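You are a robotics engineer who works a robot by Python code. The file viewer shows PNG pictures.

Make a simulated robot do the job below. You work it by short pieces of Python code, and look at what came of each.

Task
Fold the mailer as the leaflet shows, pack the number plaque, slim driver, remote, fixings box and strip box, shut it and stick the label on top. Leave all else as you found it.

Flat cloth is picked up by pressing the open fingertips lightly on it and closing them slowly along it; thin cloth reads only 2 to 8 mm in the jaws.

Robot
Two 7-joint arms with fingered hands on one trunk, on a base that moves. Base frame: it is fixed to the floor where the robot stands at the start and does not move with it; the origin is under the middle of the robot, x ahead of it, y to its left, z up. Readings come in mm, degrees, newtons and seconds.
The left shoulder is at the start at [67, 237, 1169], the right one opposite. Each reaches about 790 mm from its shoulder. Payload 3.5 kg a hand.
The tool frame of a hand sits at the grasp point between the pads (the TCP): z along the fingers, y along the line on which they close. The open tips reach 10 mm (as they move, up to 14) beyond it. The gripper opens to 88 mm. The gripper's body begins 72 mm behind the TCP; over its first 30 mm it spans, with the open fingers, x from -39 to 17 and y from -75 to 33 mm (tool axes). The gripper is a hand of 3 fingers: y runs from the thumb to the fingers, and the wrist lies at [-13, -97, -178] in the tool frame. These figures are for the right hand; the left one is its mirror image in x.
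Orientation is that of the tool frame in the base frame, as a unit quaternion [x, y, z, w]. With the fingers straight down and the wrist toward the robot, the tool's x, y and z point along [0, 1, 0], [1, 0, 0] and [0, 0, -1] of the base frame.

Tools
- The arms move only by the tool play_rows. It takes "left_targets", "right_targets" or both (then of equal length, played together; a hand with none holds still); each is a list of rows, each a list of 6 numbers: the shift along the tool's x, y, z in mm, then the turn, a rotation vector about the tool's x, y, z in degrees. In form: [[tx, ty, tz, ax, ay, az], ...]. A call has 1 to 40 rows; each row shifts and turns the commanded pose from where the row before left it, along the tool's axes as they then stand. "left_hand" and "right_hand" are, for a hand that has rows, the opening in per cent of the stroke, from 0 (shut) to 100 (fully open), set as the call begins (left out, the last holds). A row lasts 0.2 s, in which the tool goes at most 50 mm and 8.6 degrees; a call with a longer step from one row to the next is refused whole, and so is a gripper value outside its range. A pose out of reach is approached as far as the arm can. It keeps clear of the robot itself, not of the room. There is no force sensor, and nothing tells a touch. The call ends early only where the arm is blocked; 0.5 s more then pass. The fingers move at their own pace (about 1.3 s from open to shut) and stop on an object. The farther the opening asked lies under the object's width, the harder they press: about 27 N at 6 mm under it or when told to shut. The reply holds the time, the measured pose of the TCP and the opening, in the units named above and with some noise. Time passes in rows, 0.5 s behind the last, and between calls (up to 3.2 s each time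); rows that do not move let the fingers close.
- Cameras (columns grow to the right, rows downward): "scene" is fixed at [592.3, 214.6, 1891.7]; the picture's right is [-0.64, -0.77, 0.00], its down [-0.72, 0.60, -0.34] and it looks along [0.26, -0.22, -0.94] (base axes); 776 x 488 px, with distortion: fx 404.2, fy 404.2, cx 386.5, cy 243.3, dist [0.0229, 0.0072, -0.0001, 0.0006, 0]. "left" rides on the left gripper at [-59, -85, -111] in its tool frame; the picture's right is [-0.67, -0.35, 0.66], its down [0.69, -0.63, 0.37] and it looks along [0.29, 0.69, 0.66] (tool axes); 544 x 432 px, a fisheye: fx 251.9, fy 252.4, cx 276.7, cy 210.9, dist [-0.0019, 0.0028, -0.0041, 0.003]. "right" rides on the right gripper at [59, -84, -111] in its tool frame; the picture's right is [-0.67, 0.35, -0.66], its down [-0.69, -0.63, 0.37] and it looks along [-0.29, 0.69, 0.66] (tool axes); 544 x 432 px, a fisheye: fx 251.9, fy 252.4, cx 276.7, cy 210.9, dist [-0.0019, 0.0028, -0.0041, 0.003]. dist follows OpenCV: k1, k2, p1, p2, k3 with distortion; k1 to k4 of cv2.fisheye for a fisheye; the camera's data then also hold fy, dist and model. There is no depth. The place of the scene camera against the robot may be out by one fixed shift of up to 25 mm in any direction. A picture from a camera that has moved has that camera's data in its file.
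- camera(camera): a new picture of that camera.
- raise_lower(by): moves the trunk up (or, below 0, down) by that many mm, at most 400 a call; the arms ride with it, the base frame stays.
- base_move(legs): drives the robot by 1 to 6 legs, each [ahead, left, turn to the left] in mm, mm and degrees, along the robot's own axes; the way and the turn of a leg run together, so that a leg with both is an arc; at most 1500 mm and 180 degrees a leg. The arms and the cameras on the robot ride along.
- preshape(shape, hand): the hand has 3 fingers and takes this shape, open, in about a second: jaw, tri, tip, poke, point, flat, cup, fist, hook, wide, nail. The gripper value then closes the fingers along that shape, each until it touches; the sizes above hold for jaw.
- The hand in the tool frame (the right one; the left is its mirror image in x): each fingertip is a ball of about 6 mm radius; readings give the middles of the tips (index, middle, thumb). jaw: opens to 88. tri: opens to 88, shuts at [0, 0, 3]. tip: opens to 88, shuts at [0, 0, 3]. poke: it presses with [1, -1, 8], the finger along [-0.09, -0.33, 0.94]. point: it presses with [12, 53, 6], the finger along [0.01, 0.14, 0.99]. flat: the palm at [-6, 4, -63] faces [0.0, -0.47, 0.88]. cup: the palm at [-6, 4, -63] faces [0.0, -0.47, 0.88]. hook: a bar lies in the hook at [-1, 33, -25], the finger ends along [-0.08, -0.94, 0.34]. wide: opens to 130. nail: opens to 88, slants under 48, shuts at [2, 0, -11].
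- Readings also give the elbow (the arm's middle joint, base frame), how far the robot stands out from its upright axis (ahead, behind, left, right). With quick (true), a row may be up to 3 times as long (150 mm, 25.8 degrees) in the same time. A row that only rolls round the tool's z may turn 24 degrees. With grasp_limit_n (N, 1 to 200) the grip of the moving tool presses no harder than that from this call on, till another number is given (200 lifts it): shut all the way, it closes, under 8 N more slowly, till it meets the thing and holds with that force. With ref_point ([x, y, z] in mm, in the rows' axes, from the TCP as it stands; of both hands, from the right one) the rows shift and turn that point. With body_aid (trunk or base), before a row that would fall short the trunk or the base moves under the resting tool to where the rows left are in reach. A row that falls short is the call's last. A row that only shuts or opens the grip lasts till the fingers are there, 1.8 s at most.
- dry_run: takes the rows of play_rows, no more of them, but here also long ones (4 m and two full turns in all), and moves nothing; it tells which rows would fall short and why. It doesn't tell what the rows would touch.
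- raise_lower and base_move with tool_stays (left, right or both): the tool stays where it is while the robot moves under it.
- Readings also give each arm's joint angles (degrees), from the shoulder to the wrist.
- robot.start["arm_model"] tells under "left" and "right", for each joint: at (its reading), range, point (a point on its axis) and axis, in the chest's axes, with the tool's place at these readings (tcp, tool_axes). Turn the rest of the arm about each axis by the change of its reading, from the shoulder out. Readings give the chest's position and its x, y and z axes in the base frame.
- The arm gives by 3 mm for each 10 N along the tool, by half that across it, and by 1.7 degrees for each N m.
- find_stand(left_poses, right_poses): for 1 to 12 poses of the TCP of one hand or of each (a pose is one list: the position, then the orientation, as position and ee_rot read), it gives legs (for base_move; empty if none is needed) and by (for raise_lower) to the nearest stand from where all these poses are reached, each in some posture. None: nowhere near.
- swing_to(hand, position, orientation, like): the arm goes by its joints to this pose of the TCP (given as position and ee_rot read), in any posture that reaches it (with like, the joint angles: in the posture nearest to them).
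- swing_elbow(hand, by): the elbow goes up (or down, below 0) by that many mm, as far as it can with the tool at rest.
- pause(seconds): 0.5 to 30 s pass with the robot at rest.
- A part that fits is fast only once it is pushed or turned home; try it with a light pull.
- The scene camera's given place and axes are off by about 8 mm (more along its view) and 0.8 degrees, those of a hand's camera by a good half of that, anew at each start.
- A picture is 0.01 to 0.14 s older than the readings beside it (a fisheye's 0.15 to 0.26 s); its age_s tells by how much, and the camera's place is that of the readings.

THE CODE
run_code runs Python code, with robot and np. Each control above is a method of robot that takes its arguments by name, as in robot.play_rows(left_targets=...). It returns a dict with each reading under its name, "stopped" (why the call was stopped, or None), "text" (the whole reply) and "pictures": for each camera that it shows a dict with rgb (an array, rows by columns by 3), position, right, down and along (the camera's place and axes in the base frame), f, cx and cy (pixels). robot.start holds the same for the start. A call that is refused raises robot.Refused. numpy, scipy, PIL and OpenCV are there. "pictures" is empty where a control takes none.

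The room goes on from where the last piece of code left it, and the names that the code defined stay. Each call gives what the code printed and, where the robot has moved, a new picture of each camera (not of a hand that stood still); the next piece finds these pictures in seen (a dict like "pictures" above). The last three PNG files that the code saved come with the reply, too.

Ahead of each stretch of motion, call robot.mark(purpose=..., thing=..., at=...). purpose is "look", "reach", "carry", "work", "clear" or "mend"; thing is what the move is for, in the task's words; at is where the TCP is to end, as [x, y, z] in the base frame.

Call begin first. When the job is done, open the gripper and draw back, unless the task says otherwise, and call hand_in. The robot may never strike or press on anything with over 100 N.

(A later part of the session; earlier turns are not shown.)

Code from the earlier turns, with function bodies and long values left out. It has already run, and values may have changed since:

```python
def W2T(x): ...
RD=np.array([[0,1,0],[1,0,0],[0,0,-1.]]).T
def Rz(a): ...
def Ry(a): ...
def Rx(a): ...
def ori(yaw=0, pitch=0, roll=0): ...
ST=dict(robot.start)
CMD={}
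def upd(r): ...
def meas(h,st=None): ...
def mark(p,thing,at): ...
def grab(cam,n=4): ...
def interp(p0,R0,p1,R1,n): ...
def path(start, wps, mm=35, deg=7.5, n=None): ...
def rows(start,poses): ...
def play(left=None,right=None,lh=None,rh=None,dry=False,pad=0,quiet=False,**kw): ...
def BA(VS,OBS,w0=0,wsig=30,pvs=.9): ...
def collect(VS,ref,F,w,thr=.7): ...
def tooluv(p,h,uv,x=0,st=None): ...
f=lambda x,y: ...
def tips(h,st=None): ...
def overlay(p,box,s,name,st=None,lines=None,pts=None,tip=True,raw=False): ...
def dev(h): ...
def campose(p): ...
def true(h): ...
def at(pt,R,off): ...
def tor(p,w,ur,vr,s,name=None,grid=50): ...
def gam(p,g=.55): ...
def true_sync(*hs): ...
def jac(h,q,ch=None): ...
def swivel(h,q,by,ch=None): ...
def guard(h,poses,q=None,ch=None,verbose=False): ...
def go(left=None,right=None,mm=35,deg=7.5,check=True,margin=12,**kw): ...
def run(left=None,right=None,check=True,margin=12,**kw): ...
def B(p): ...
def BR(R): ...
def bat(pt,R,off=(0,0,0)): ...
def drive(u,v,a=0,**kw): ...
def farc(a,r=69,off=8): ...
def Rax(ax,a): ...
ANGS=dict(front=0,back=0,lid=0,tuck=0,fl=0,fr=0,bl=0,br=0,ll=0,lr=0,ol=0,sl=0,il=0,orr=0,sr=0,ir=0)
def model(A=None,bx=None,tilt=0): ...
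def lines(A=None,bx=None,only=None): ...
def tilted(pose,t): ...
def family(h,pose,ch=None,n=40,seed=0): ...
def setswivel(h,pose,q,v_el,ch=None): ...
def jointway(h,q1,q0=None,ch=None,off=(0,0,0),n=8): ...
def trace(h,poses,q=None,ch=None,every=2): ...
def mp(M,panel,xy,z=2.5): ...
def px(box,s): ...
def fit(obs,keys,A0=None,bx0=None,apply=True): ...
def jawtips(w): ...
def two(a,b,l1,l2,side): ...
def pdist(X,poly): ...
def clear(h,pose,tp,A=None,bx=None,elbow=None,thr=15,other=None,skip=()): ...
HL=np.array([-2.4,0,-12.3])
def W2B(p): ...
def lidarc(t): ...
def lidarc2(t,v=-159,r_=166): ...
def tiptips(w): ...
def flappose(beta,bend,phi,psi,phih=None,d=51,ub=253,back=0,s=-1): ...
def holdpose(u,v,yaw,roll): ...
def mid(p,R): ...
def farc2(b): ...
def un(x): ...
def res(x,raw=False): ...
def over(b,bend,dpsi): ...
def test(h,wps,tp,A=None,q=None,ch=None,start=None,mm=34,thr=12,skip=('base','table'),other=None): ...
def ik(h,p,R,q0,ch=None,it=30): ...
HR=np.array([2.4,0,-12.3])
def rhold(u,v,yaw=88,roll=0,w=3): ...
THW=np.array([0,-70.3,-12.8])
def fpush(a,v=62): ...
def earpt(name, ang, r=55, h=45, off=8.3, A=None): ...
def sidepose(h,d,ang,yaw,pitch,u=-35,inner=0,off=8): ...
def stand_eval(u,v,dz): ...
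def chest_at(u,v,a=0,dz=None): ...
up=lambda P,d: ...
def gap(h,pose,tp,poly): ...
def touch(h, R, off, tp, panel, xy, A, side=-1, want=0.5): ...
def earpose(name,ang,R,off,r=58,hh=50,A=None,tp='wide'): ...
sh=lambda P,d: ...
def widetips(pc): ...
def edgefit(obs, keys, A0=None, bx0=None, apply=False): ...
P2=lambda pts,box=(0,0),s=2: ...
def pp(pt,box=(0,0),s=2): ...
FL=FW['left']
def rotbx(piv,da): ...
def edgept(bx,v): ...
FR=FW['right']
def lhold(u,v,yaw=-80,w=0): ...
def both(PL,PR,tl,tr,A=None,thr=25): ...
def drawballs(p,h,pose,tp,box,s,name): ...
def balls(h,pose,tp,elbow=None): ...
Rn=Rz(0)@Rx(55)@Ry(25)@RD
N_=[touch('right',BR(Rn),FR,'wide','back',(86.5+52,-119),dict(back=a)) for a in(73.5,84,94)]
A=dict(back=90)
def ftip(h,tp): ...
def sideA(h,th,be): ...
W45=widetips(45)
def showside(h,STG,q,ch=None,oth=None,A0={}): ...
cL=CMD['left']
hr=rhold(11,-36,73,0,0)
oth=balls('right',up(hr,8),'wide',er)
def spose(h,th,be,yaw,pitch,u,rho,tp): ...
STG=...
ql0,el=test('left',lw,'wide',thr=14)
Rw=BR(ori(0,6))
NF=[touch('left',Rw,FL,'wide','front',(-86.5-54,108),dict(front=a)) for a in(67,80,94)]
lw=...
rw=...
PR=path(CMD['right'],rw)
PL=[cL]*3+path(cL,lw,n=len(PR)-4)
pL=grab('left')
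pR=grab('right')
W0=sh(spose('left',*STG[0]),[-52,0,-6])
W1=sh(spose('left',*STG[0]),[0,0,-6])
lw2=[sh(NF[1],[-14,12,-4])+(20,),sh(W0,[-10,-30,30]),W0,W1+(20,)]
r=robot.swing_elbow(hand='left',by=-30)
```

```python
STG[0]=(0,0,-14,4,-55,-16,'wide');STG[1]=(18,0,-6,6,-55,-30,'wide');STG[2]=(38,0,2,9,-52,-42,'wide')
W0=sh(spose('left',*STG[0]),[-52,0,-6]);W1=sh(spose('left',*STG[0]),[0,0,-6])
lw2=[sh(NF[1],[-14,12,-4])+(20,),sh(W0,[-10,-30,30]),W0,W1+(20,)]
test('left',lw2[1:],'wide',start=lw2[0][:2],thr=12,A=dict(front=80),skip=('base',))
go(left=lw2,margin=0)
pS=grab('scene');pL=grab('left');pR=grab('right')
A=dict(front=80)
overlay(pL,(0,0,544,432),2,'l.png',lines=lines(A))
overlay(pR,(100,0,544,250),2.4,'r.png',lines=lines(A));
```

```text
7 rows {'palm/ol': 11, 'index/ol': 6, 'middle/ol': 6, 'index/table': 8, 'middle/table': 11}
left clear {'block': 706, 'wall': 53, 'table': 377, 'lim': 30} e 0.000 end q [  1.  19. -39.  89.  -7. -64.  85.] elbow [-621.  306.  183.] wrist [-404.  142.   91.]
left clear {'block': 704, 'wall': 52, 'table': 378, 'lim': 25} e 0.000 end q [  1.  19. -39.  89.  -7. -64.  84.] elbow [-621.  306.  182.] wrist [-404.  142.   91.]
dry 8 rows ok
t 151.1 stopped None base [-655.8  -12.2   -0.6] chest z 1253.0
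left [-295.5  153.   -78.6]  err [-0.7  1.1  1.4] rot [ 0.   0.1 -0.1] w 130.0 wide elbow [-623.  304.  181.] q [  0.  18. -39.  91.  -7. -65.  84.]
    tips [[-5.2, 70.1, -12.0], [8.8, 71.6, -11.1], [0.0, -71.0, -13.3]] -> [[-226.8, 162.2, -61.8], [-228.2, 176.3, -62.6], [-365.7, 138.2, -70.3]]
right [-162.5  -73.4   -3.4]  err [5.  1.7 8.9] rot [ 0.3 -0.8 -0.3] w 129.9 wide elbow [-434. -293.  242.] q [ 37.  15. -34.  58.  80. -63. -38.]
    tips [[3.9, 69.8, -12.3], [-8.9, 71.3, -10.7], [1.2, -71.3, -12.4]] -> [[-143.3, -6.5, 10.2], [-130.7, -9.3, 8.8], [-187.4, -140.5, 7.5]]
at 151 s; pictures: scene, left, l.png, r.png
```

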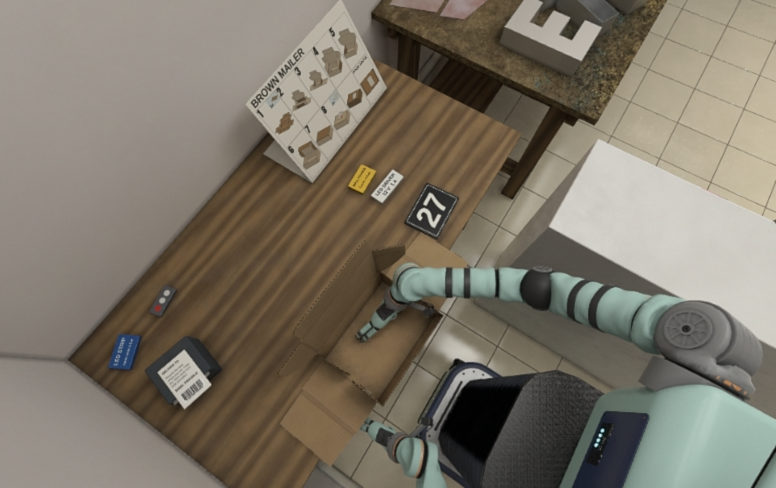

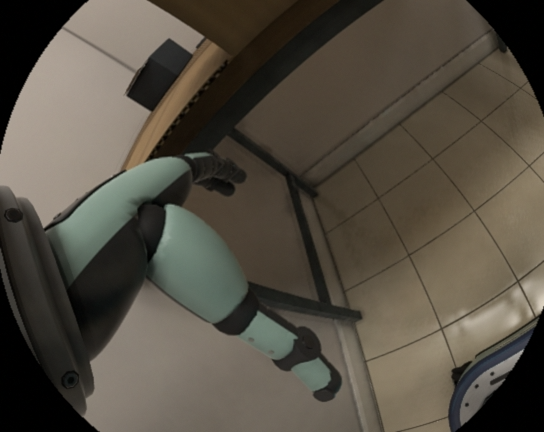

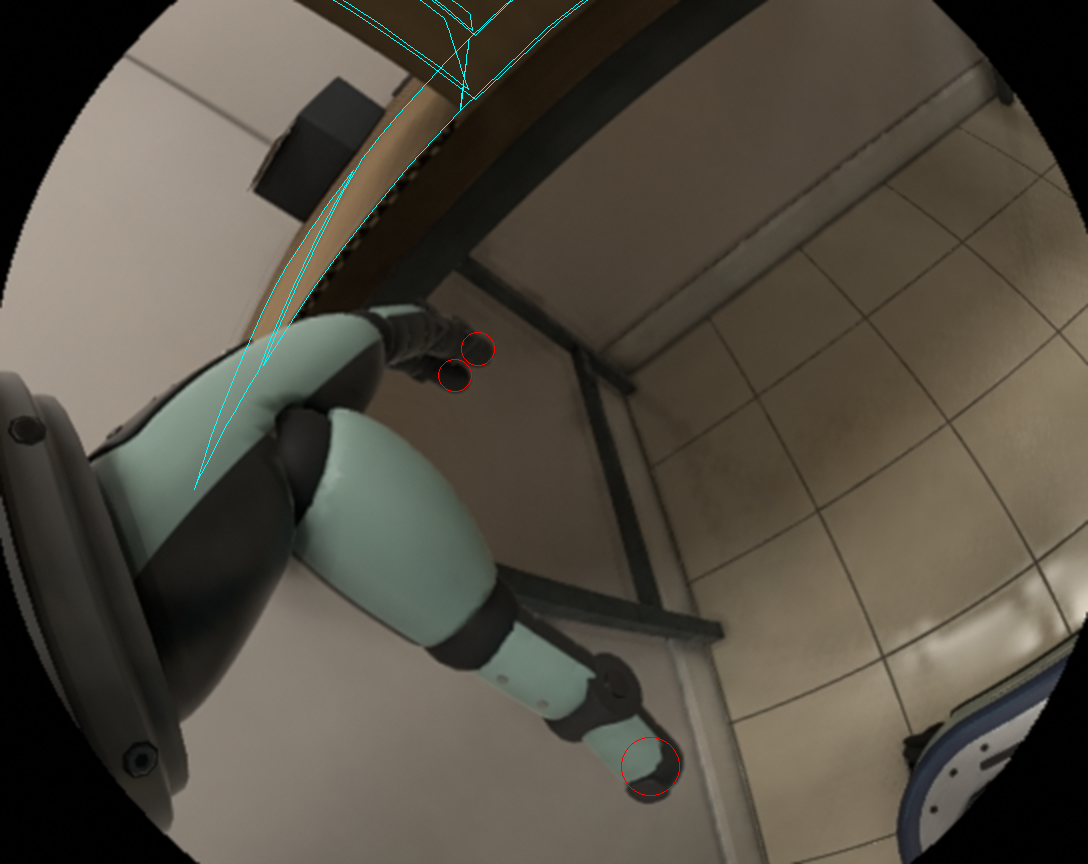

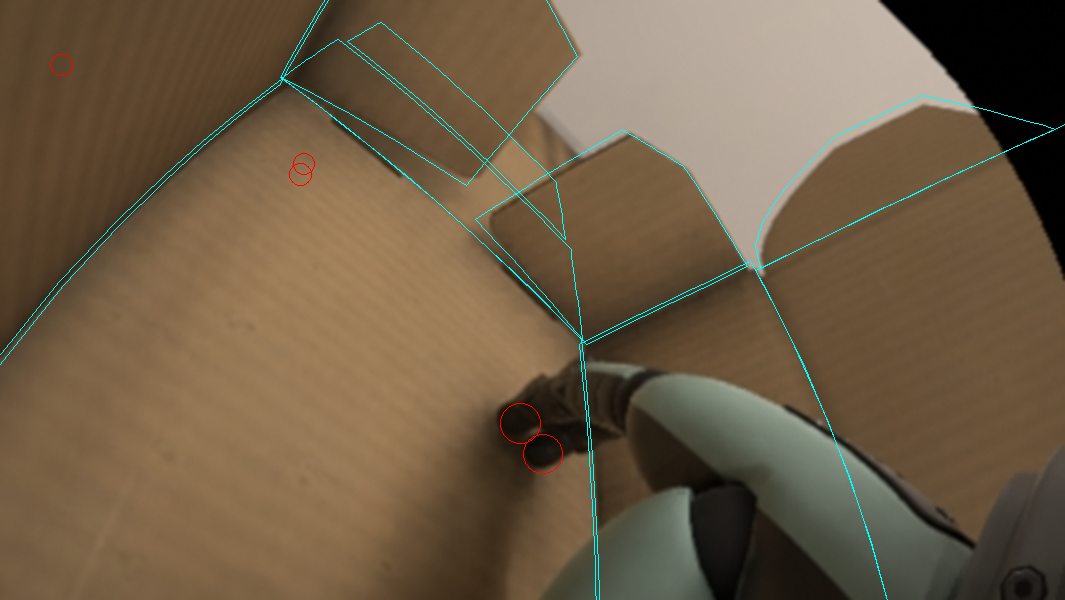

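```python
ANGS.update(front=80,back=83.5)
oth=balls('right',meas('right'),'wide',W2T(ST['right_elbow']))
q=swivel('left',ST['left_joint angles'],-30);print(q.round(),ik('left',*CMD['left'],q)[2].round())
SL=showside('left',STG,q,oth=oth)
mark('work','left side wall',SL[4][0])
r=robot.swing_elbow(hand='left',by=-30);upd(r);print(W2T(ST['left_elbow']).round(),dev('left'))
go(left=SL[:5],mm=15,margin=5)
pS=grab('scene');pL=grab('left');pR=grab('right')
A=sideA('left',80,4)
overlay(pL,(0,0,544,432),2,'l.png',lines=lines(A))
overlay(pR,(100,0,544,250),2.4,'r.png',lines=lines(A))
overlay(pS,(250,220,500,488),4,'s.png',lines=lines(A));
```

```text
[ -7.   5. -23.  90. -13. -56.  62.] [-661.  242.  172.]
(0, 0) [-55. 205. -58.] [-191.  169.  -67.] {'index/ol': 1, 'middle/ol': 0, 'index/table': 8} [ -7.   5. -23.  91. -13. -56.  62.] [-662.  242.  172.] [-404.  142.   97.] 0.0
(18, 0) [-55. 206. -36.] [-194.  189.  -49.] {'index/ol': 0, 'middle/ol': 4, 'index/table': 9} [ -8.  12. -25.  97.  -5. -54.  55.] [-668.  279.  176.] [-411.  167.  113.] 0.0
(38, 0) [-52. 200.  -9.] [-191.  202.  -31.] {'index/ol': 0, 'middle/ol': 9, 'index/table': 8, 'middle/table': 6} [ -7.  19. -28. 102.   1. -51.  50.] [-666.  315.  184.] [-415.  187.  129.] 0.0
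(60, 0) [-48. 182.  24.] [-183.  209.   -7.] {'index/ol': 0} [ -5.  27. -31. 107.   7. -46.  44.] [-653.  354.  198.] [-413.  204.  148.] 0.0
(80, 4) [-40. 159.  61.] [-167.  203.   18.] {'index/ol': 2, 'index/il': 0} [ -2.  33. -34. 110.  11. -41.  40.] [-634.  379.  211.] [-405.  211.  167.] 0.0
(88, 15) [-22. 143. 117.] [-76. 180.  91.] {'index/il': 0} [ 17.  48. -43. 112.  33. -34.  33.] [-540.  434.  272.] [-340.  231.  235.] 0.0
(91, 28) [ -8. 117. 141.] [-49. 167. 112.] {'index/il': 0, 'middle/il': 8} [ 41.  59. -67. 104.  54. -10.  13.] [-460.  450.  356.] [-290.  244.  249.] 0.0
(93, 55) [  0.  89. 128.] [-31. 145.  99.] {'index/il': 0, 'middle/il': 3} [  70.   53. -106.   93.   56.   17.   11.] [-378.  399.  431.] [-250.  233.  236.] 0.0
(92, 90) [ -0.  80. 100.] [-24. 140.  72.] {'thumb/fl': 6, 'thumb/ol': 3, 'index/il': 0, 'middle/il': 0} [  76.   45. -118.   82.   46.   30.   17.] [-353.  359.  435.] [-227.  230.  211.] 0.0
(91, 112) [-0. 76. 81.] [-23. 140.  65.] {'thumb/fl': 6, 'thumb/ol': 2, 'index/il': 2, 'middle/il': 1, 'thumb/il': 9} [  83.   39. -127.   81.   46.   24.   27.] [-335.  324.  457.] [-214.  206.  225.] 0.0
(90, 132) [-0. 76. 58.] [-24. 142.  59.] {'thumb/fl': 4, 'thumb/ol': -2, 'index/il': 3, 'middle/il': 0, 'thumb/il': 3} [  93.   29. -139.   79.   48.   19.   41.] [-318.  261.  485.] [-203.  167.  239.] 0.0
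[-637.  283.  177.] (array([-0.5,  1.3,  1.3]), array([ 0.02,  0.06, -0.05]))
left clear {'block': 703, 'wall': -38, 'table': 388, 'lim': 34} e 0.000 end q [  3.  39. -42. 110.   4. -41.  55.] elbow [-610.  404.  228.] wrist [-405.  211.  167.]
dry 8 rows ok
Traceback (most recent call last):
  File "code115", line 8, in <module>
    go(left=SL[:5],mm=15,margin=5)
    ~~^^^^^^^^^^^^^^^^^^^^^^^^^^^^
  File "code26", line 49, in go
    return run(P.get('left'),P.get('right'),check=check,margin=margin,**kw)
  File "code26", line 55, in run
    if not ok: raise RuntimeError('not clear')
               ^^^^^^^^^^^^^^^^^^^^^^^^^^^^^^^
RuntimeError: not clear
at 152 s; pictures: scene
```

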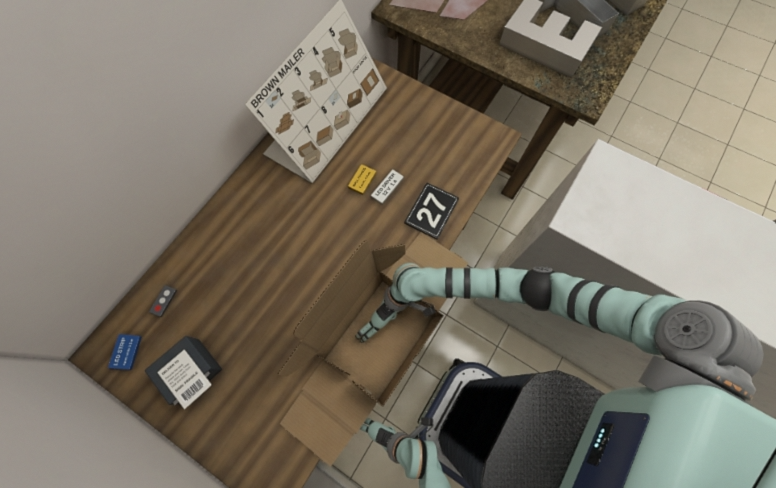

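```python
STG=[(0,0,-14,4,-55,-16,'wide'),(18,0,-13,4,-56,-30,'wide'),(38,0,-12,4,-56,-42,'wide'),(60,0,-10,4,-56,-44,'wide'),(78,4,-4,5,-50,-18,'wide'),(87,14,10,8,-25,30,W45),(91,28,28,12,-8,52,W45),(93,55,48,17,0,55,W45),(92,90,64,22,0,52,W45),(91,112,70,14,0,58,W45),(90,132,70,0,0,68,W45)]
q0=np.array(ST['left_joint angles'])
SL=showside('left',STG,q0,oth=oth)
for k in (4,5,6):
    q=q0
    for p_ in path(CMD['left'],SL[:k+1]): q=ik('left',*p_,q)[0]
    v0=ik('left',*SL[k],swivel('left',q,-90))[2][1];q=setswivel('left',SL[k],q,v0+45)
    E=[]
    for p_ in path(SL[k],SL[k+1:]): q,e,el,wr=ik('left',*p_,q);E.append(el[1])
    print('tuck at',k,round(v0+45),'then',np.round(E))
```

```text
(0, 0) [-55. 205. -58.] [-191.  169.  -67.] {'index/ol': 1, 'middle/ol': 0, 'index/table': 8} [ -3.  13. -32.  91.  -9. -62.  75.] [-642.  282.  176.] [-404.  142.   97.] 0.0
(18, 0) [-56. 207. -39.] [-192.  173.  -48.] {'index/ol': 0, 'middle/ol': 5, 'index/table': 9} [ -4.  14. -31.  96.  -6. -65.  72.] [-647.  289.  177.] [-406.  147.  115.] 0.0
(38, 0) [-56. 206. -17.] [-193.  174.  -26.] {'index/ol': 0, 'index/table': 10} [ -5.  15. -31. 101.  -2. -69.  70.] [-651.  293.  178.] [-406.  149.  138.] 0.0
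(60, 0) [-56. 197.  15.] [-194.  170.    7.] {'index/ol': 0} [ -5.  15. -30. 108.   2. -75.  67.] [-653.  294.  178.] [-407.  146.  170.] 0.0
(78, 4) [-50. 177.  64.] [-190.  165.   52.] {'index/il': 0} [ -3.  16. -30. 116.  10. -81.  61.] [-644.  299.  179.] [-405.  145.  215.] 0.0
(87, 14) [-25. 146. 122.] [-94. 156. 112.] {'index/il': 0} [ 10.  19. -26. 118.  28. -87.  50.] [-570.  312.  190.] [-350.  152.  282.] 0.0
(91, 28) [ -8. 119. 142.] [-70. 149. 127.] {'index/il': 0} [ 16.  28. -28. 115.  43. -73.  34.] [-535.  351.  215.] [-322.  173.  291.] 0.0
(93, 55) [  0.  89. 129.] [-47. 138. 109.] {'index/il': 0, 'middle/il': 5} [ 23.  36. -35. 104.  62. -51.   5.] [-503.  380.  247.] [-283.  195.  263.] 0.0
(92, 90) [ -0.  80. 100.] [-31. 138.  74.] {'thumb/fl': 4, 'thumb/ol': 1, 'index/il': 0, 'middle/il': 0, 'thumb/il': 9} [ 29.  38. -42.  88.  98. -42. -39.] [-477.  382.  264.] [-244.  220.  218.] 0.0
(91, 112) [-0. 76. 81.] [-25. 139.  65.] {'thumb/fl': 5, 'thumb/ol': 1, 'index/il': 2, 'middle/il': 1, 'thumb/il': 8} [ 36.  37. -47.  83.  99. -50. -37.] [-448.  370.  278.] [-220.  204.  225.] 0.0
(90, 132) [-0. 76. 58.] [-26. 141.  59.] {'thumb/fl': 3, 'thumb/ol': -3, 'index/il': 3, 'middle/il': 0, 'thumb/il': 2} [ 44.  36. -55.  81.  90. -57. -19.] [-416.  354.  299.] [-208.  167.  239.] 0.0
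tuck at 4 289 then [293. 297. 303. 320. 335. 349. 361. 370. 378. 381. 374. 365. 360. 350.]
tuck at 5 266 then [285. 302. 318. 331. 342. 351. 356. 351. 346. 342. 334.]
tuck at 6 267 then [284. 297. 307. 316. 320. 319. 316. 314. 308.]
at 152 s; pictures: none, as the robot has not moved
```

```python
go(left=SL[:5],mm=15,margin=5)
pS=grab('scene');pL=grab('left');pR=grab('right')
A=sideA('left',78,4)
overlay(pL,(0,0,544,432),2,'l.png',lines=lines(A))
overlay(pR,(100,0,544,250),2.4,'r.png',lines=lines(A))
overlay(pS,(250,220,500,488),4,'s.png',lines=lines(A));
```

```text
left clear {'block': 692, 'wall': 65, 'table': 397, 'lim': 27} e 0.000 end q [ -3.  16. -30. 116.  10. -81.  61.] elbow [-644.  299.  179.] wrist [-405.  145.  215.]
dry 9 rows ok
t 154.2 stopped None base [-655.8  -12.2   -0.6] chest z 1253.2
left [-292.3  135.9   46.4]  err [0.1 0.  0.2] rot [-0.3  0.2  0.2] w 130.1 wide elbow [-647.  293.  180.] q [ -4.  15. -29. 117.  10. -81.  60.]
    tips [[-5.1, 70.5, -13.3], [10.5, 69.8, -11.1], [0.0, -71.0, -13.3]] -> [[-223.0, 133.6, 65.6], [-224.1, 149.1, 63.2], [-364.1, 133.1, 53.7]]
right [-162.6  -73.    -3.5]  err [4.8 2.1 8.8] rot [ 0.4 -0.7 -0.3] w 129.9 wide elbow [-434. -293.  242.] q [ 37.  15. -34.  58.  80. -63. -38.]
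    tips [[3.9, 69.8, -12.3], [-8.9, 71.3, -10.7], [0.0, -71.4, -12.7]] -> [[-143.4, -6.0, 10.3], [-130.8, -8.8, 8.8], [-186.4, -140.6, 7.6]]
at 154 s; pictures: scene, left, l.png, r.png, s.png
```

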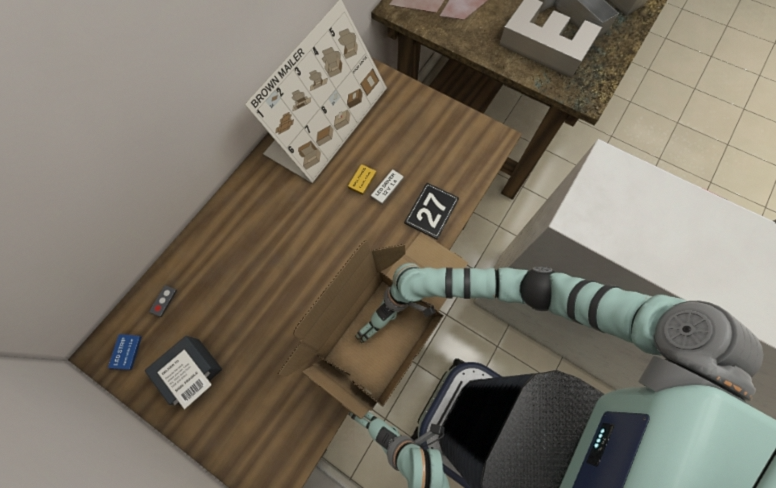

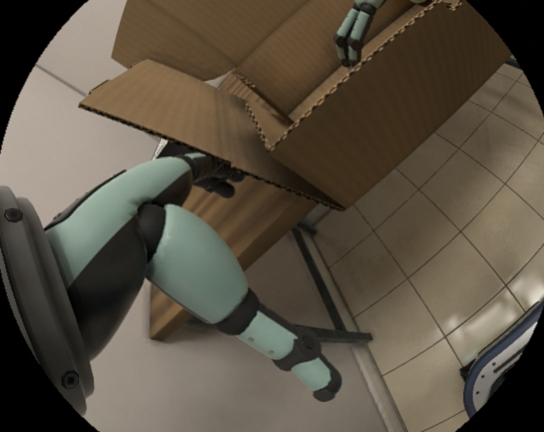

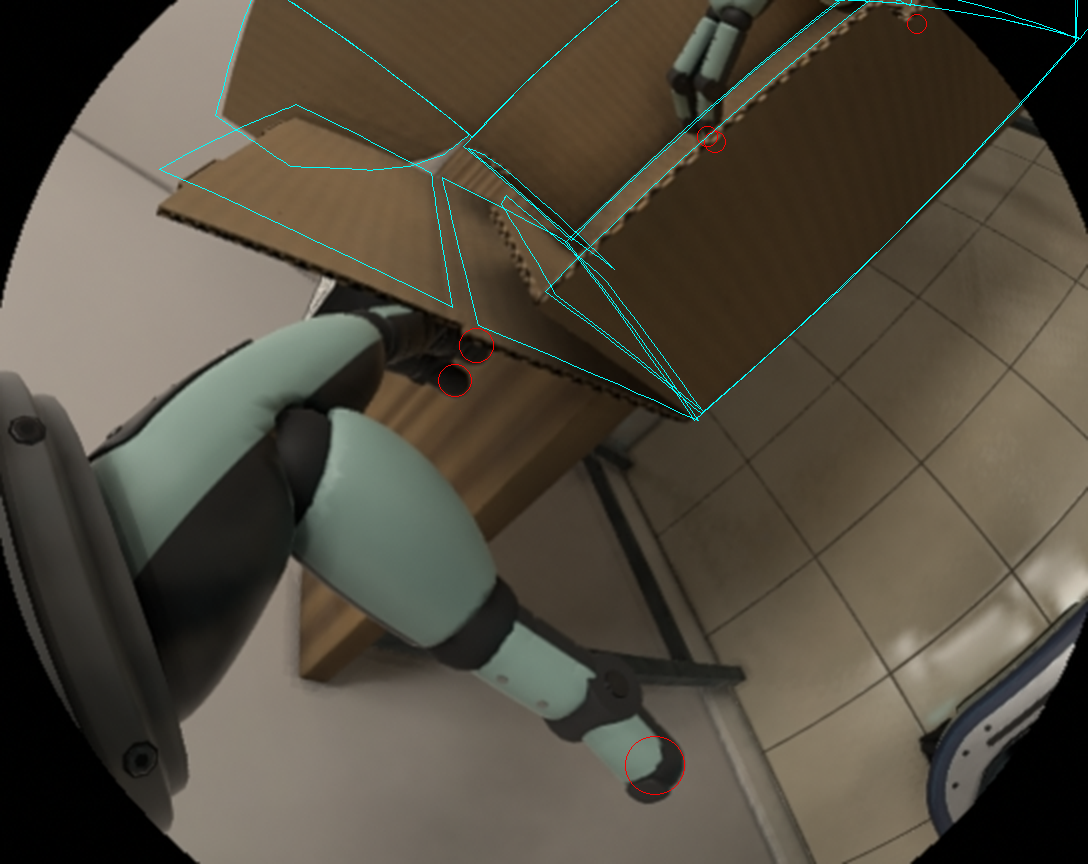

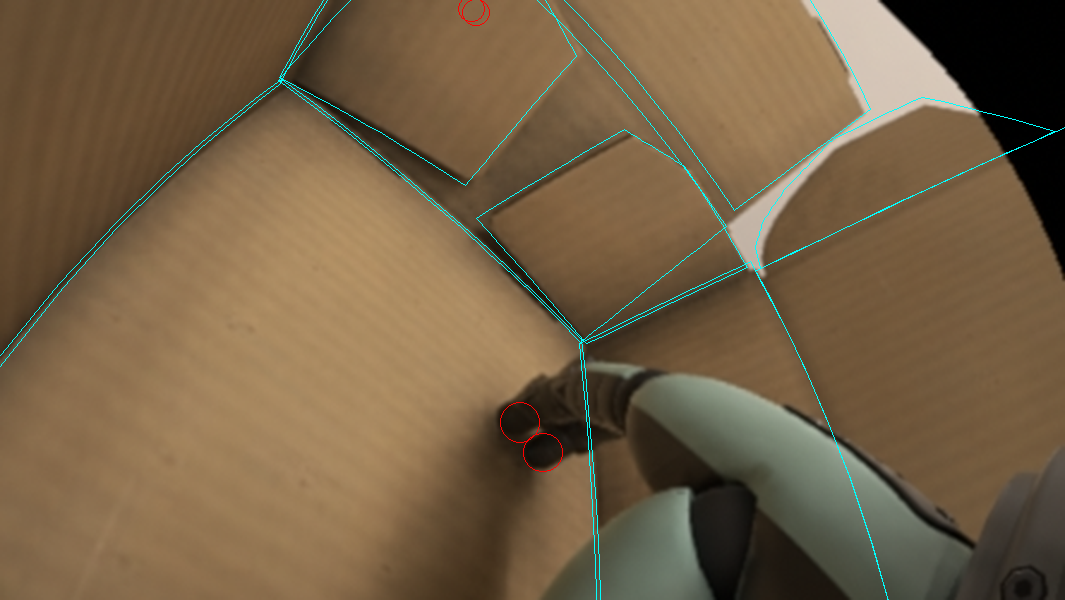

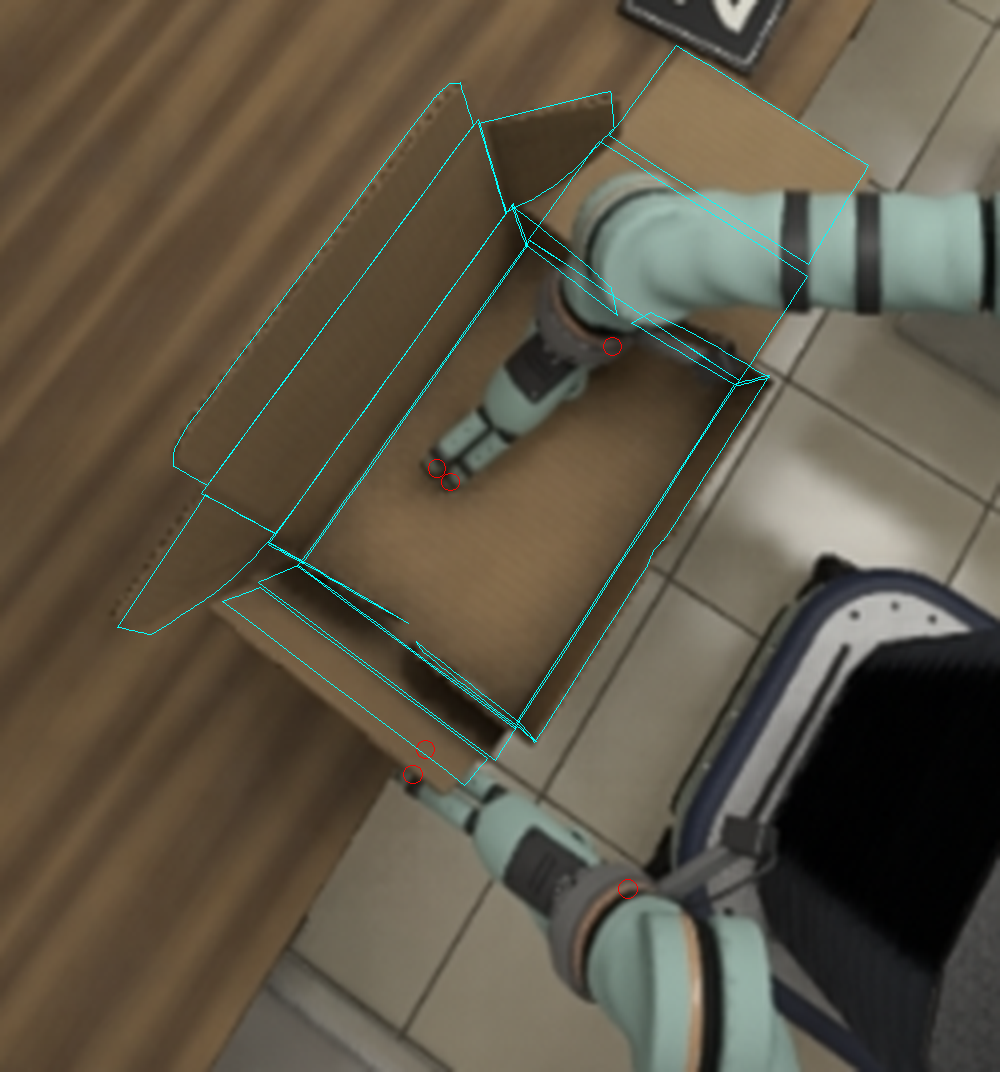

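```python
STG[5]=(87,10,12,8,-12,24,'wide');STG[6]=(92,30,28,12,-6,52,W45)
SL=showside('left',STG[4:],np.array(ST['left_joint angles']),oth=oth)
go(left=[SL[1]],mm=20,quiet=True)
go(left=[SL[2]],mm=18,lh=45,margin=0)
pS=grab('scene');pL=grab('left');pR=grab('right')
A=sideA('left',92,30)
overlay(pL,(0,0,544,432),2,'l.png',lines=lines(A))
overlay(pR,(100,0,544,250),2.4,'r.png',lines=lines(A))
overlay(pS,(250,220,500,488),4,'s.png',lines=lines(A));
```

```text
(78, 4) [-50. 177.  64.] [-190.  165.   52.] {'index/il': 0} [ -4.  15. -29. 116.   9. -81.  60.] [-648.  293.  178.] [-405.  145.  215.] 0.0
(87, 10) [-12. 149. 115.] [-149.  176.   96.] {'index/il': 0} [  5.  23. -28. 118.  27. -79.  48.] [-594.  331.  192.] [-367.  167.  256.] 0.0
(92, 30) [ -6. 114. 141.] [-68. 145. 126.] {'index/il': 0} [ 17.  28. -29. 114.  42. -73.  35.] [-531.  350.  216.] [-321.  169.  290.] 0.0
(93, 55) [  0.  89. 129.] [-47. 138. 109.] {'index/il': 0, 'middle/il': 5} [ 24.  37. -36. 104.  62. -50.   6.] [-500.  383.  249.] [-283.  195.  263.] 0.0
(92, 90) [ -0.  80. 100.] [-31. 138.  74.] {'thumb/fl': 4, 'thumb/ol': 1, 'index/il': 0, 'middle/il': 0, 'thumb/il': 9} [ 30.  39. -43.  88.  99. -41. -39.] [-474.  385.  268.] [-244.  220.  218.] 0.0
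(91, 112) [-0. 76. 81.] [-25. 139.  65.] {'thumb/fl': 5, 'thumb/ol': 1, 'index/il': 2, 'middle/il': 1, 'thumb/il': 8} [ 36.  37. -48.  83. 100. -49. -37.] [-446.  372.  281.] [-220.  204.  225.] 0.0
(90, 132) [-0. 76. 58.] [-26. 141.  59.] {'thumb/fl': 3, 'thumb/ol': -3, 'index/il': 3, 'middle/il': 0, 'thumb/il': 2} [ 45.  36. -57.  81.  90. -56. -19.] [-414.  356.  303.] [-208.  167.  239.] 0.0
left clear {'block': 710, 'wall': 33, 'table': 357, 'lim': 25} e 0.000 end q [  5.  23. -28. 118.  27. -79.  48.] elbow [-594.  332.  192.] wrist [-367.  167.  256.]
dry 4 rows ok
left clear {'block': 746, 'wall': 13, 'table': 314, 'lim': 26} e 0.000 end q [ 17.  28. -30. 114.  42. -73.  36.] elbow [-530.  352.  217.] wrist [-321.  169.  290.]
dry 4 rows ok
t 156.9 stopped None base [-655.8  -12.2   -0.6] chest z 1252.4
left [-210.7   91.9  137.9]  err [2.1 0.  1.6] rot [-0.   0.1  0.1] w 66.4 wide elbow [-528.  350.  217.] q [ 17.  28. -29. 115.  42. -74.  36.]
    tips [[-3.7, 35.0, 3.2], [9.3, 36.5, 4.3], [0.1, -39.8, 2.2]] -> [[-182.3, 71.3, 142.0], [-174.3, 81.8, 141.2], [-244.0, 111.2, 127.5]]
right [-162.   -74.3   -3.4]  err [5.4 0.8 8.9] rot [ 0.4 -0.7 -0.2] w 129.8 wide elbow [-434. -293.  242.] q [ 37.  15. -34.  58.  80. -63. -38.]
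    tips [[3.9, 69.8, -12.3], [-8.7, 71.4, -11.8], [0.0, -71.4, -12.7]] -> [[-143.0, -7.4, 10.4], [-130.5, -10.0, 10.0], [-185.7, -142.0, 7.7]]
at 157 s; pictures: scene, left, l.png, r.png, s.png
```

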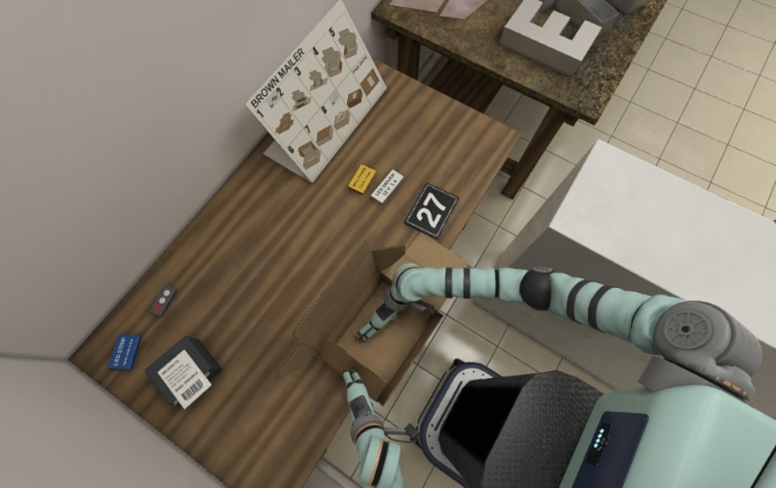

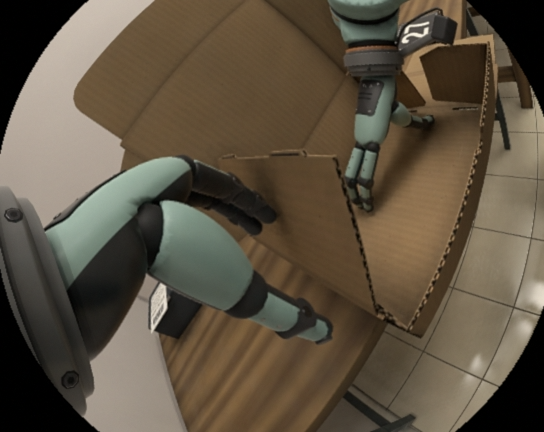

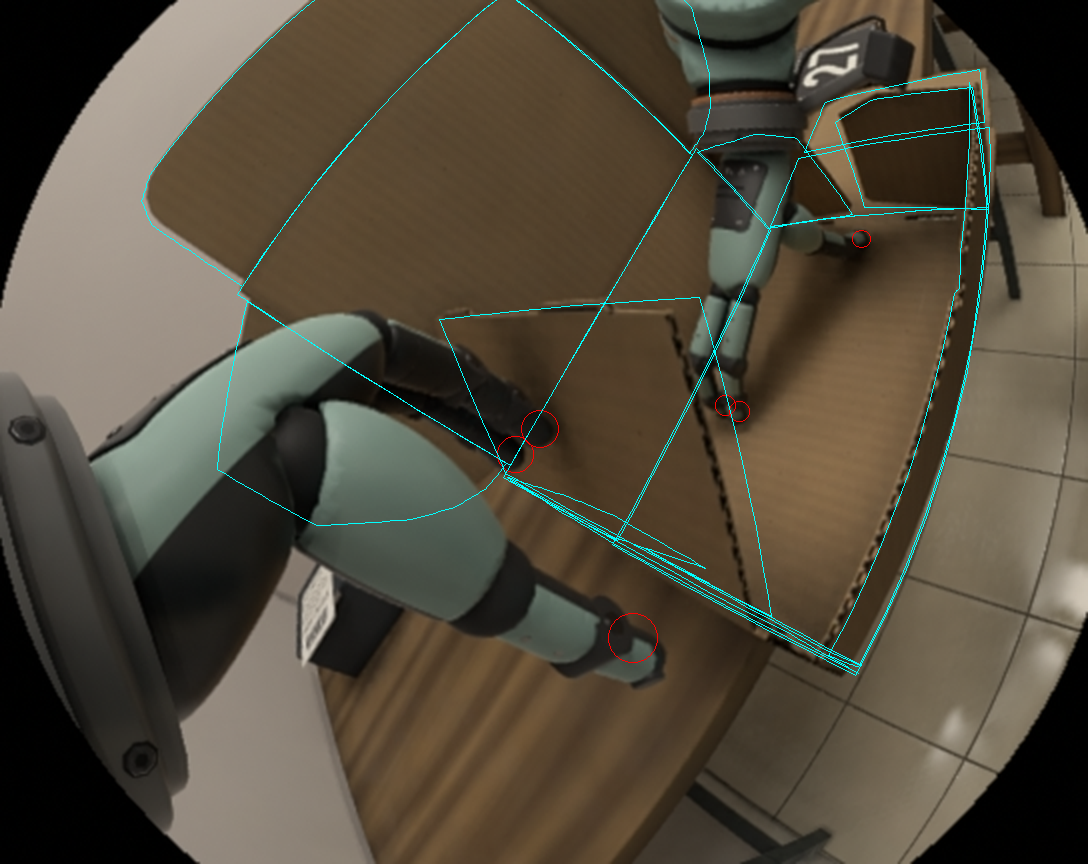

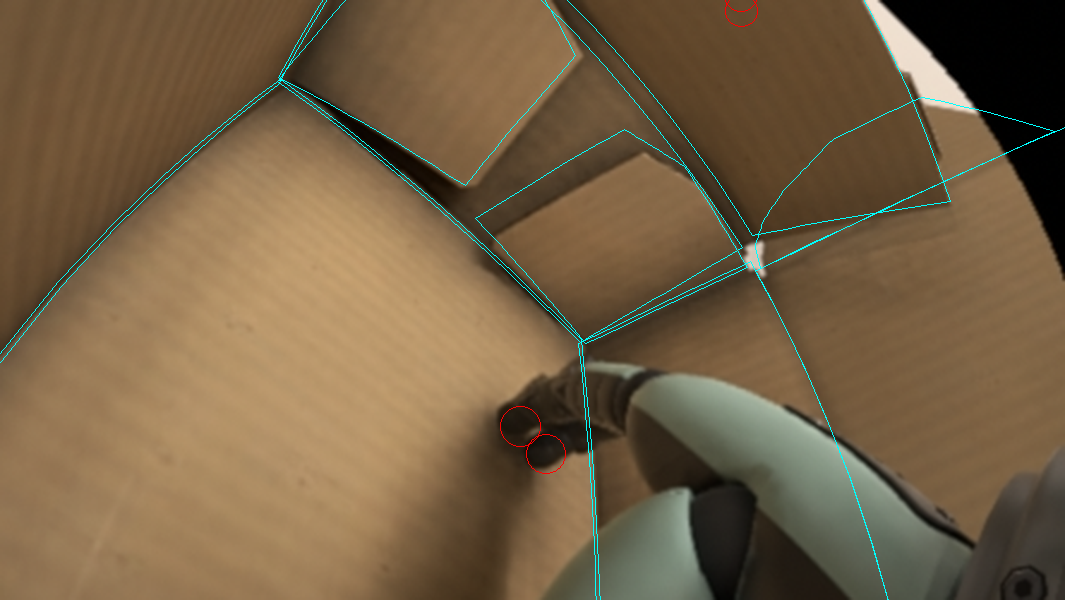

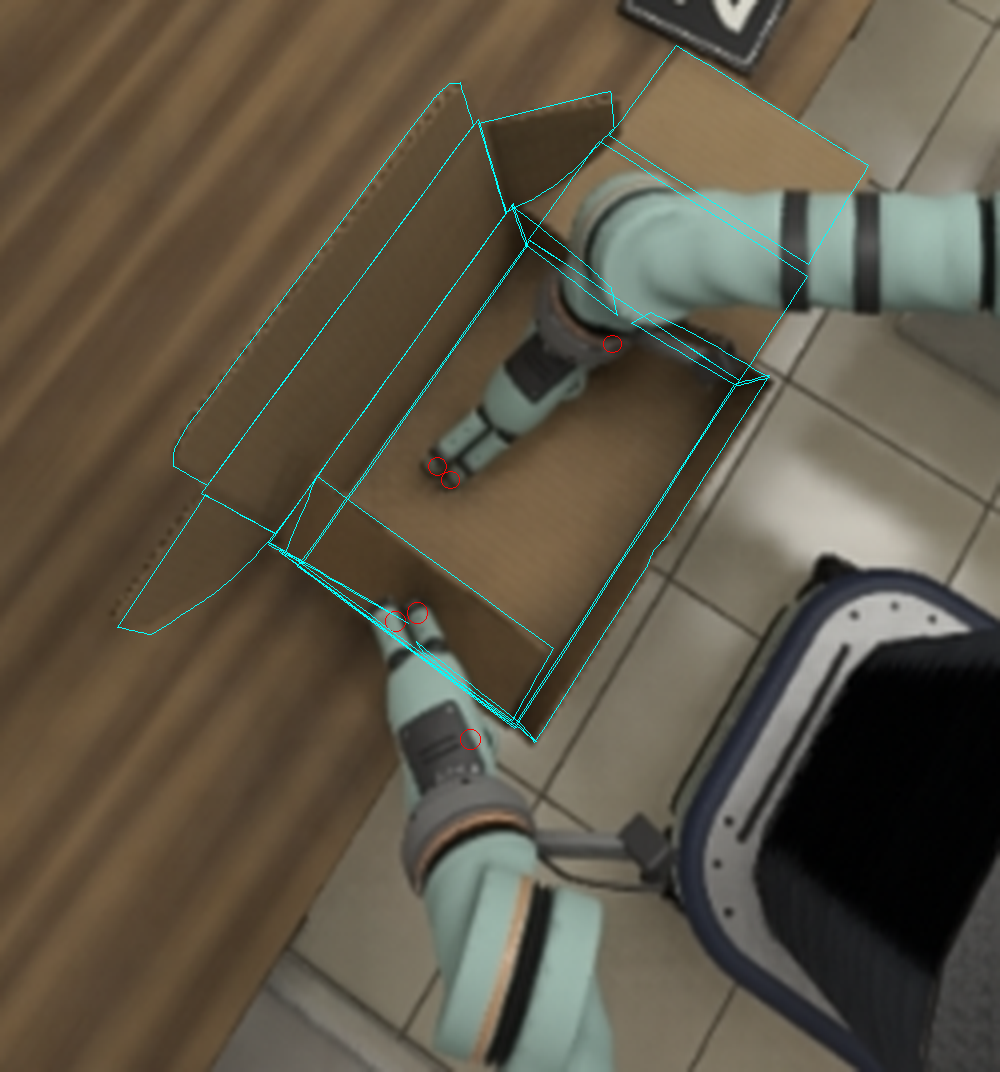

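```python
_=fit([(pR,'bl',(89.5,212),pp((492,240),(100,0),2.4)),(pR,'bl',(156,212),pp((645,152),(100,0),2.4))],['bl','back'],apply=False)
r=robot.swing_elbow(hand='left',by=-40);upd(r);print(W2T(ST['left_elbow']).round(),dev('left'))
go(left=SL[3:5],mm=14,deg=6,margin=0)
pS=grab('scene');pL=grab('left');pR=grab('right')
A=sideA('left',91,90)
overlay(pL,(0,0,544,432),2,'l.png',lines=lines(A))
overlay(pR,(100,0,544,250),2.4,'r.png',lines=lines(A))
overlay(pS,(250,220,500,488),4,'s.png',lines=lines(A));
```

```text
{'bl': 106.6, 'back': 81.6} res [-3.  -0.3  0.5  0.2]
[-565.  275.  185.] (array([-0.4, -0.1,  2.4]), array([-0.09, -0.05,  0.11]))
left clear {'block': 696, 'wall': 37, 'table': 298, 'lim': 32} e 0.000 end q [ 20.  23. -21.  87.  89. -63. -37.] elbow [-511.  327.  215.] wrist [-244.  220.  218.]
dry 7 rows ok
t 159.9 stopped None base [-655.8  -12.2   -0.6] chest z 1253.6
left [-192.    73.5   93. ]  err [0.3 2.  3.6] rot [-0.7 -0.4  0.2] w 59.1 wide elbow [-513.  322.  212.] q [ 20.  22. -19.  88.  89. -65. -37.]
    tips [[-5.0, 35.1, 3.4], [8.4, 35.4, 3.3], [-0.3, -36.3, 3.4]] -> [[-182.8, 40.7, 103.4], [-170.4, 46.0, 103.6], [-205.4, 102.8, 75.8]]
right [-163.5  -73.5   -3.1]  err [3.9 1.6 9.2] rot [ 0.4 -0.7 -0.1] w 129.7 wide elbow [-434. -293.  242.] q [ 37.  15. -34.  58.  80. -63. -38.]
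    tips [[3.9, 69.8, -12.3], [-8.5, 71.5, -10.6], [0.0, -71.4, -12.7]] -> [[-144.6, -6.5, 10.7], [-132.3, -8.9, 9.1], [-187.1, -141.2, 8.0]]
at 160 s; pictures: scene, left, l.png, r.png, s.png
```

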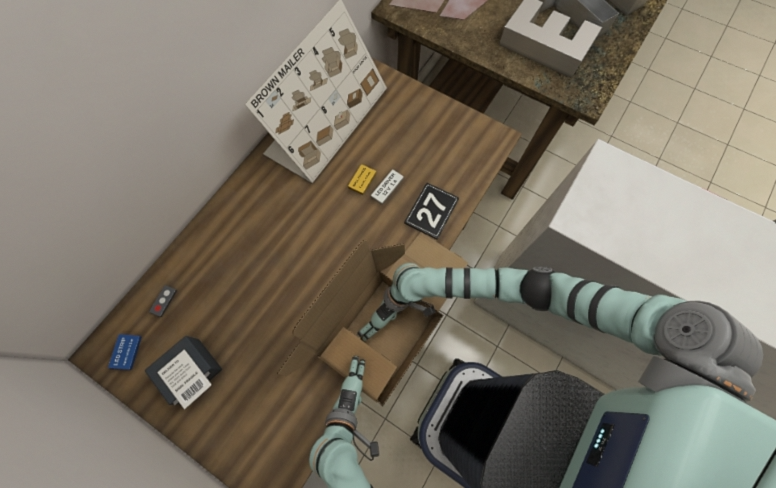

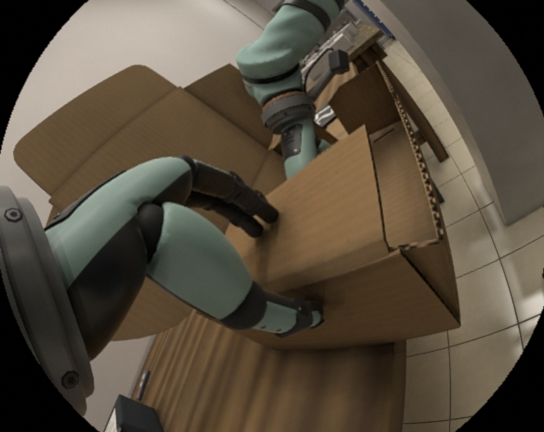

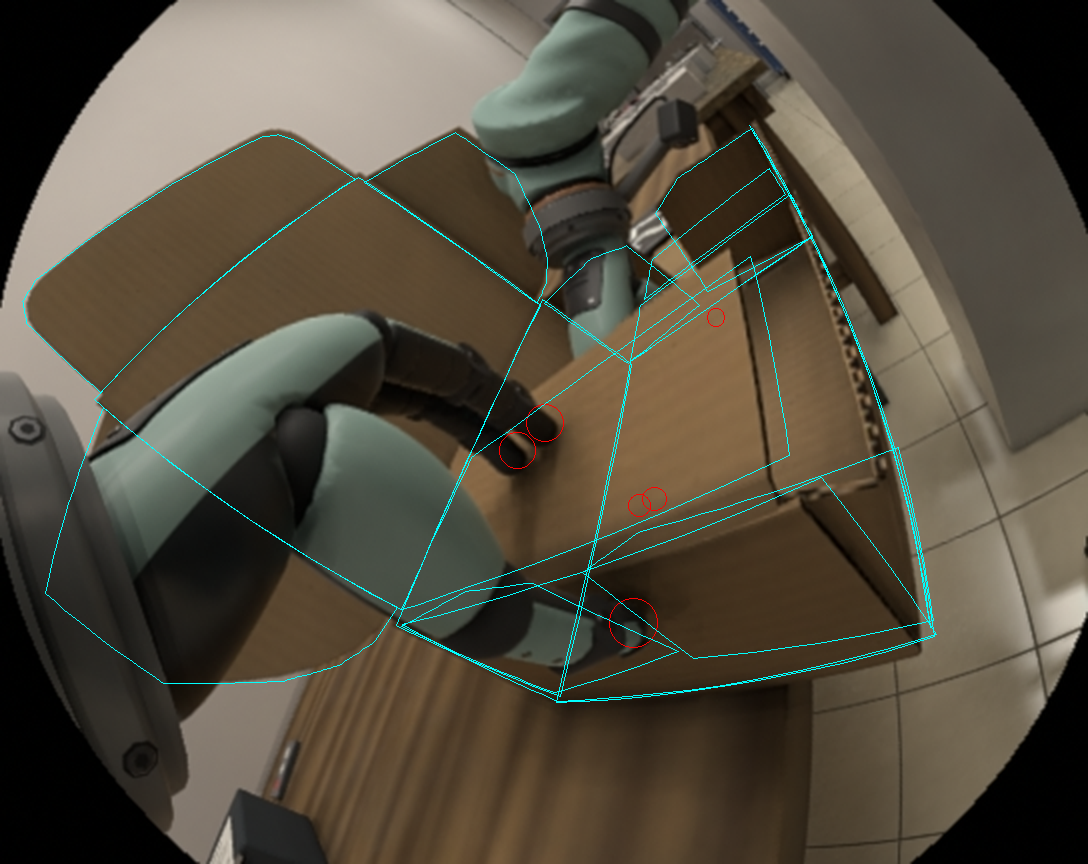

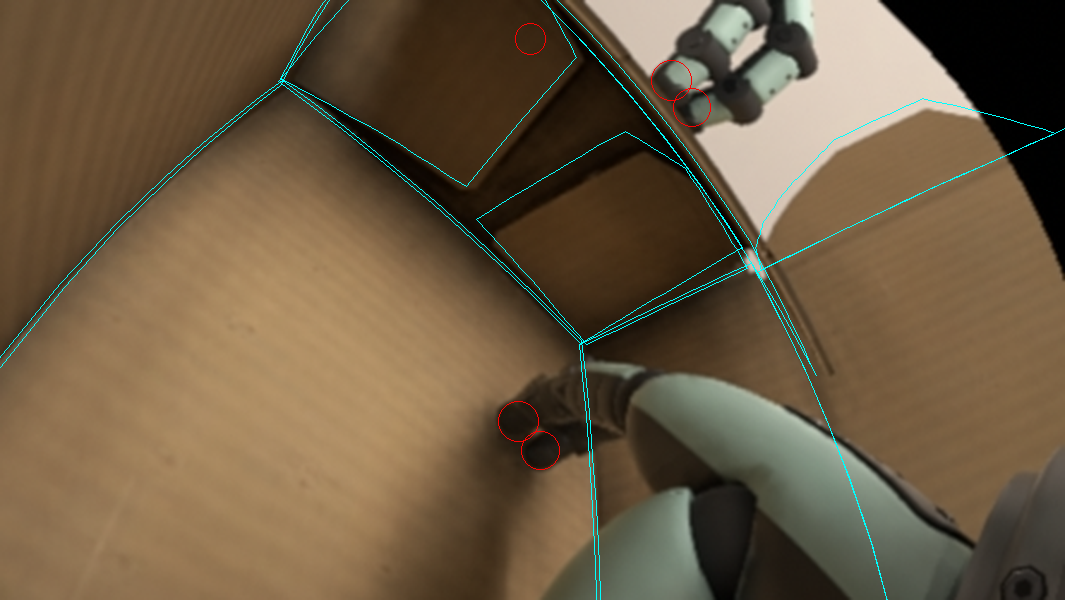

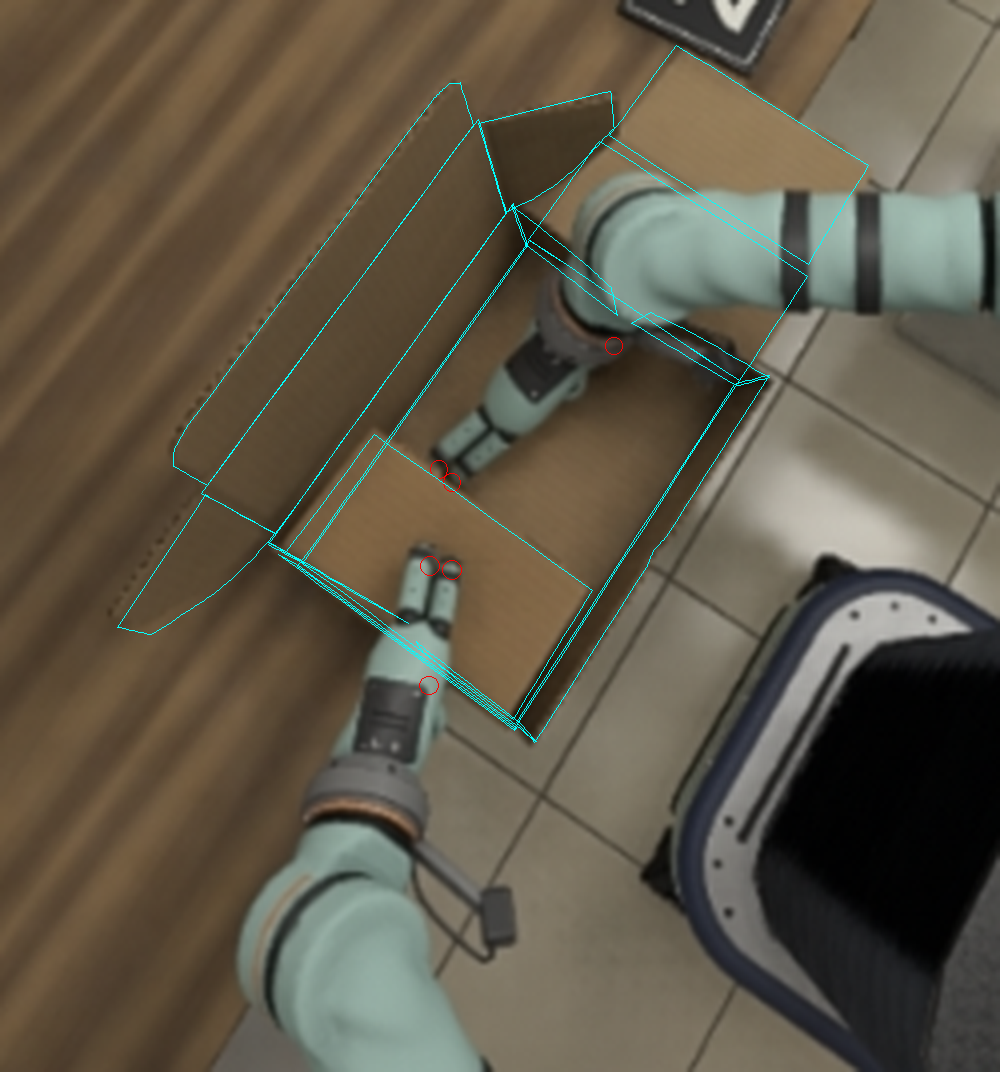

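```python
S9=spose('left',91,112,72,15,3,58,W45);S10=spose('left',90,133,77,8,4,68,W45)
for P_,A in((S9,sideA('left',91,112)),(S10,sideA('left',90,133))): print(W2B(P_[0]+P_[1]@ftip('left',W45)).round(),W2B(P_[0]+P_[1]@np.array(W45[2])).round(),clear('left',P_,W45,A,thr=8,other=oth))
go(left=[S9,S10],mm=11,deg=6,margin=0)
pS=grab('scene');pL=grab('left');pR=grab('right')
A=sideA('left',90,130)
overlay(pL,(0,0,544,432),2,'l.png',lines=lines(A))
overlay(pR,(100,0,544,250),2.4,'r.png',lines=lines(A));
```

```text
[ 3. 76. 81.] [-20. 140.  63.] {'thumb/fl': 6, 'thumb/ol': 1, 'index/il': 2, 'middle/il': 1}
[ 4. 76. 57.] [-14. 144.  48.] {'thumb/ol': 2, 'thumbbase/ol': 7, 'index/il': 3, 'middle/il': 0, 'thumb/il': 6, 'thumbbase/il': 7}
left clear {'block': 719, 'wall': 44, 'table': 271, 'lim': 44} e 0.000 end q [ 32.  21. -27.  73.  92. -76. -40.] elbow [-455.  307.  240.] wrist [-192.  193.  218.]
dry 4 rows ok
t 161.2 stopped None base [-655.8  -12.2   -0.6] chest z 1254.6
left [-179.2   71.3   63.1]  err [ 2.3 -0.9  7.9] rot [-0.9 -0.7 -0.2] w 61.6 wide elbow [-456.  307.  241.] q [ 32.  22. -26.  74.  93. -76. -40.]
    tips [[-5.1, 36.9, 2.6], [8.8, 39.2, 3.4], [-0.3, -36.3, 3.4]] -> [[-177.4, 34.1, 66.2], [-163.3, 34.4, 65.9], [-186.1, 105.9, 54.0]]
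right [-163.3  -73.8   -3.2]  err [4.1 1.3 9.1] rot [ 0.6 -0.8 -0.1] w 129.7 wide elbow [-435. -292.  247.] q [ 37.  15. -34.  58.  80. -63. -38.]
    tips [[3.9, 69.8, -12.3], [-8.5, 71.5, -10.6], [0.0, -71.4, -12.7]] -> [[-144.4, -6.8, 10.7], [-132.1, -9.2, 9.2], [-186.8, -141.5, 7.7]]
at 161 s; pictures: scene, left, l.png, r.png
```

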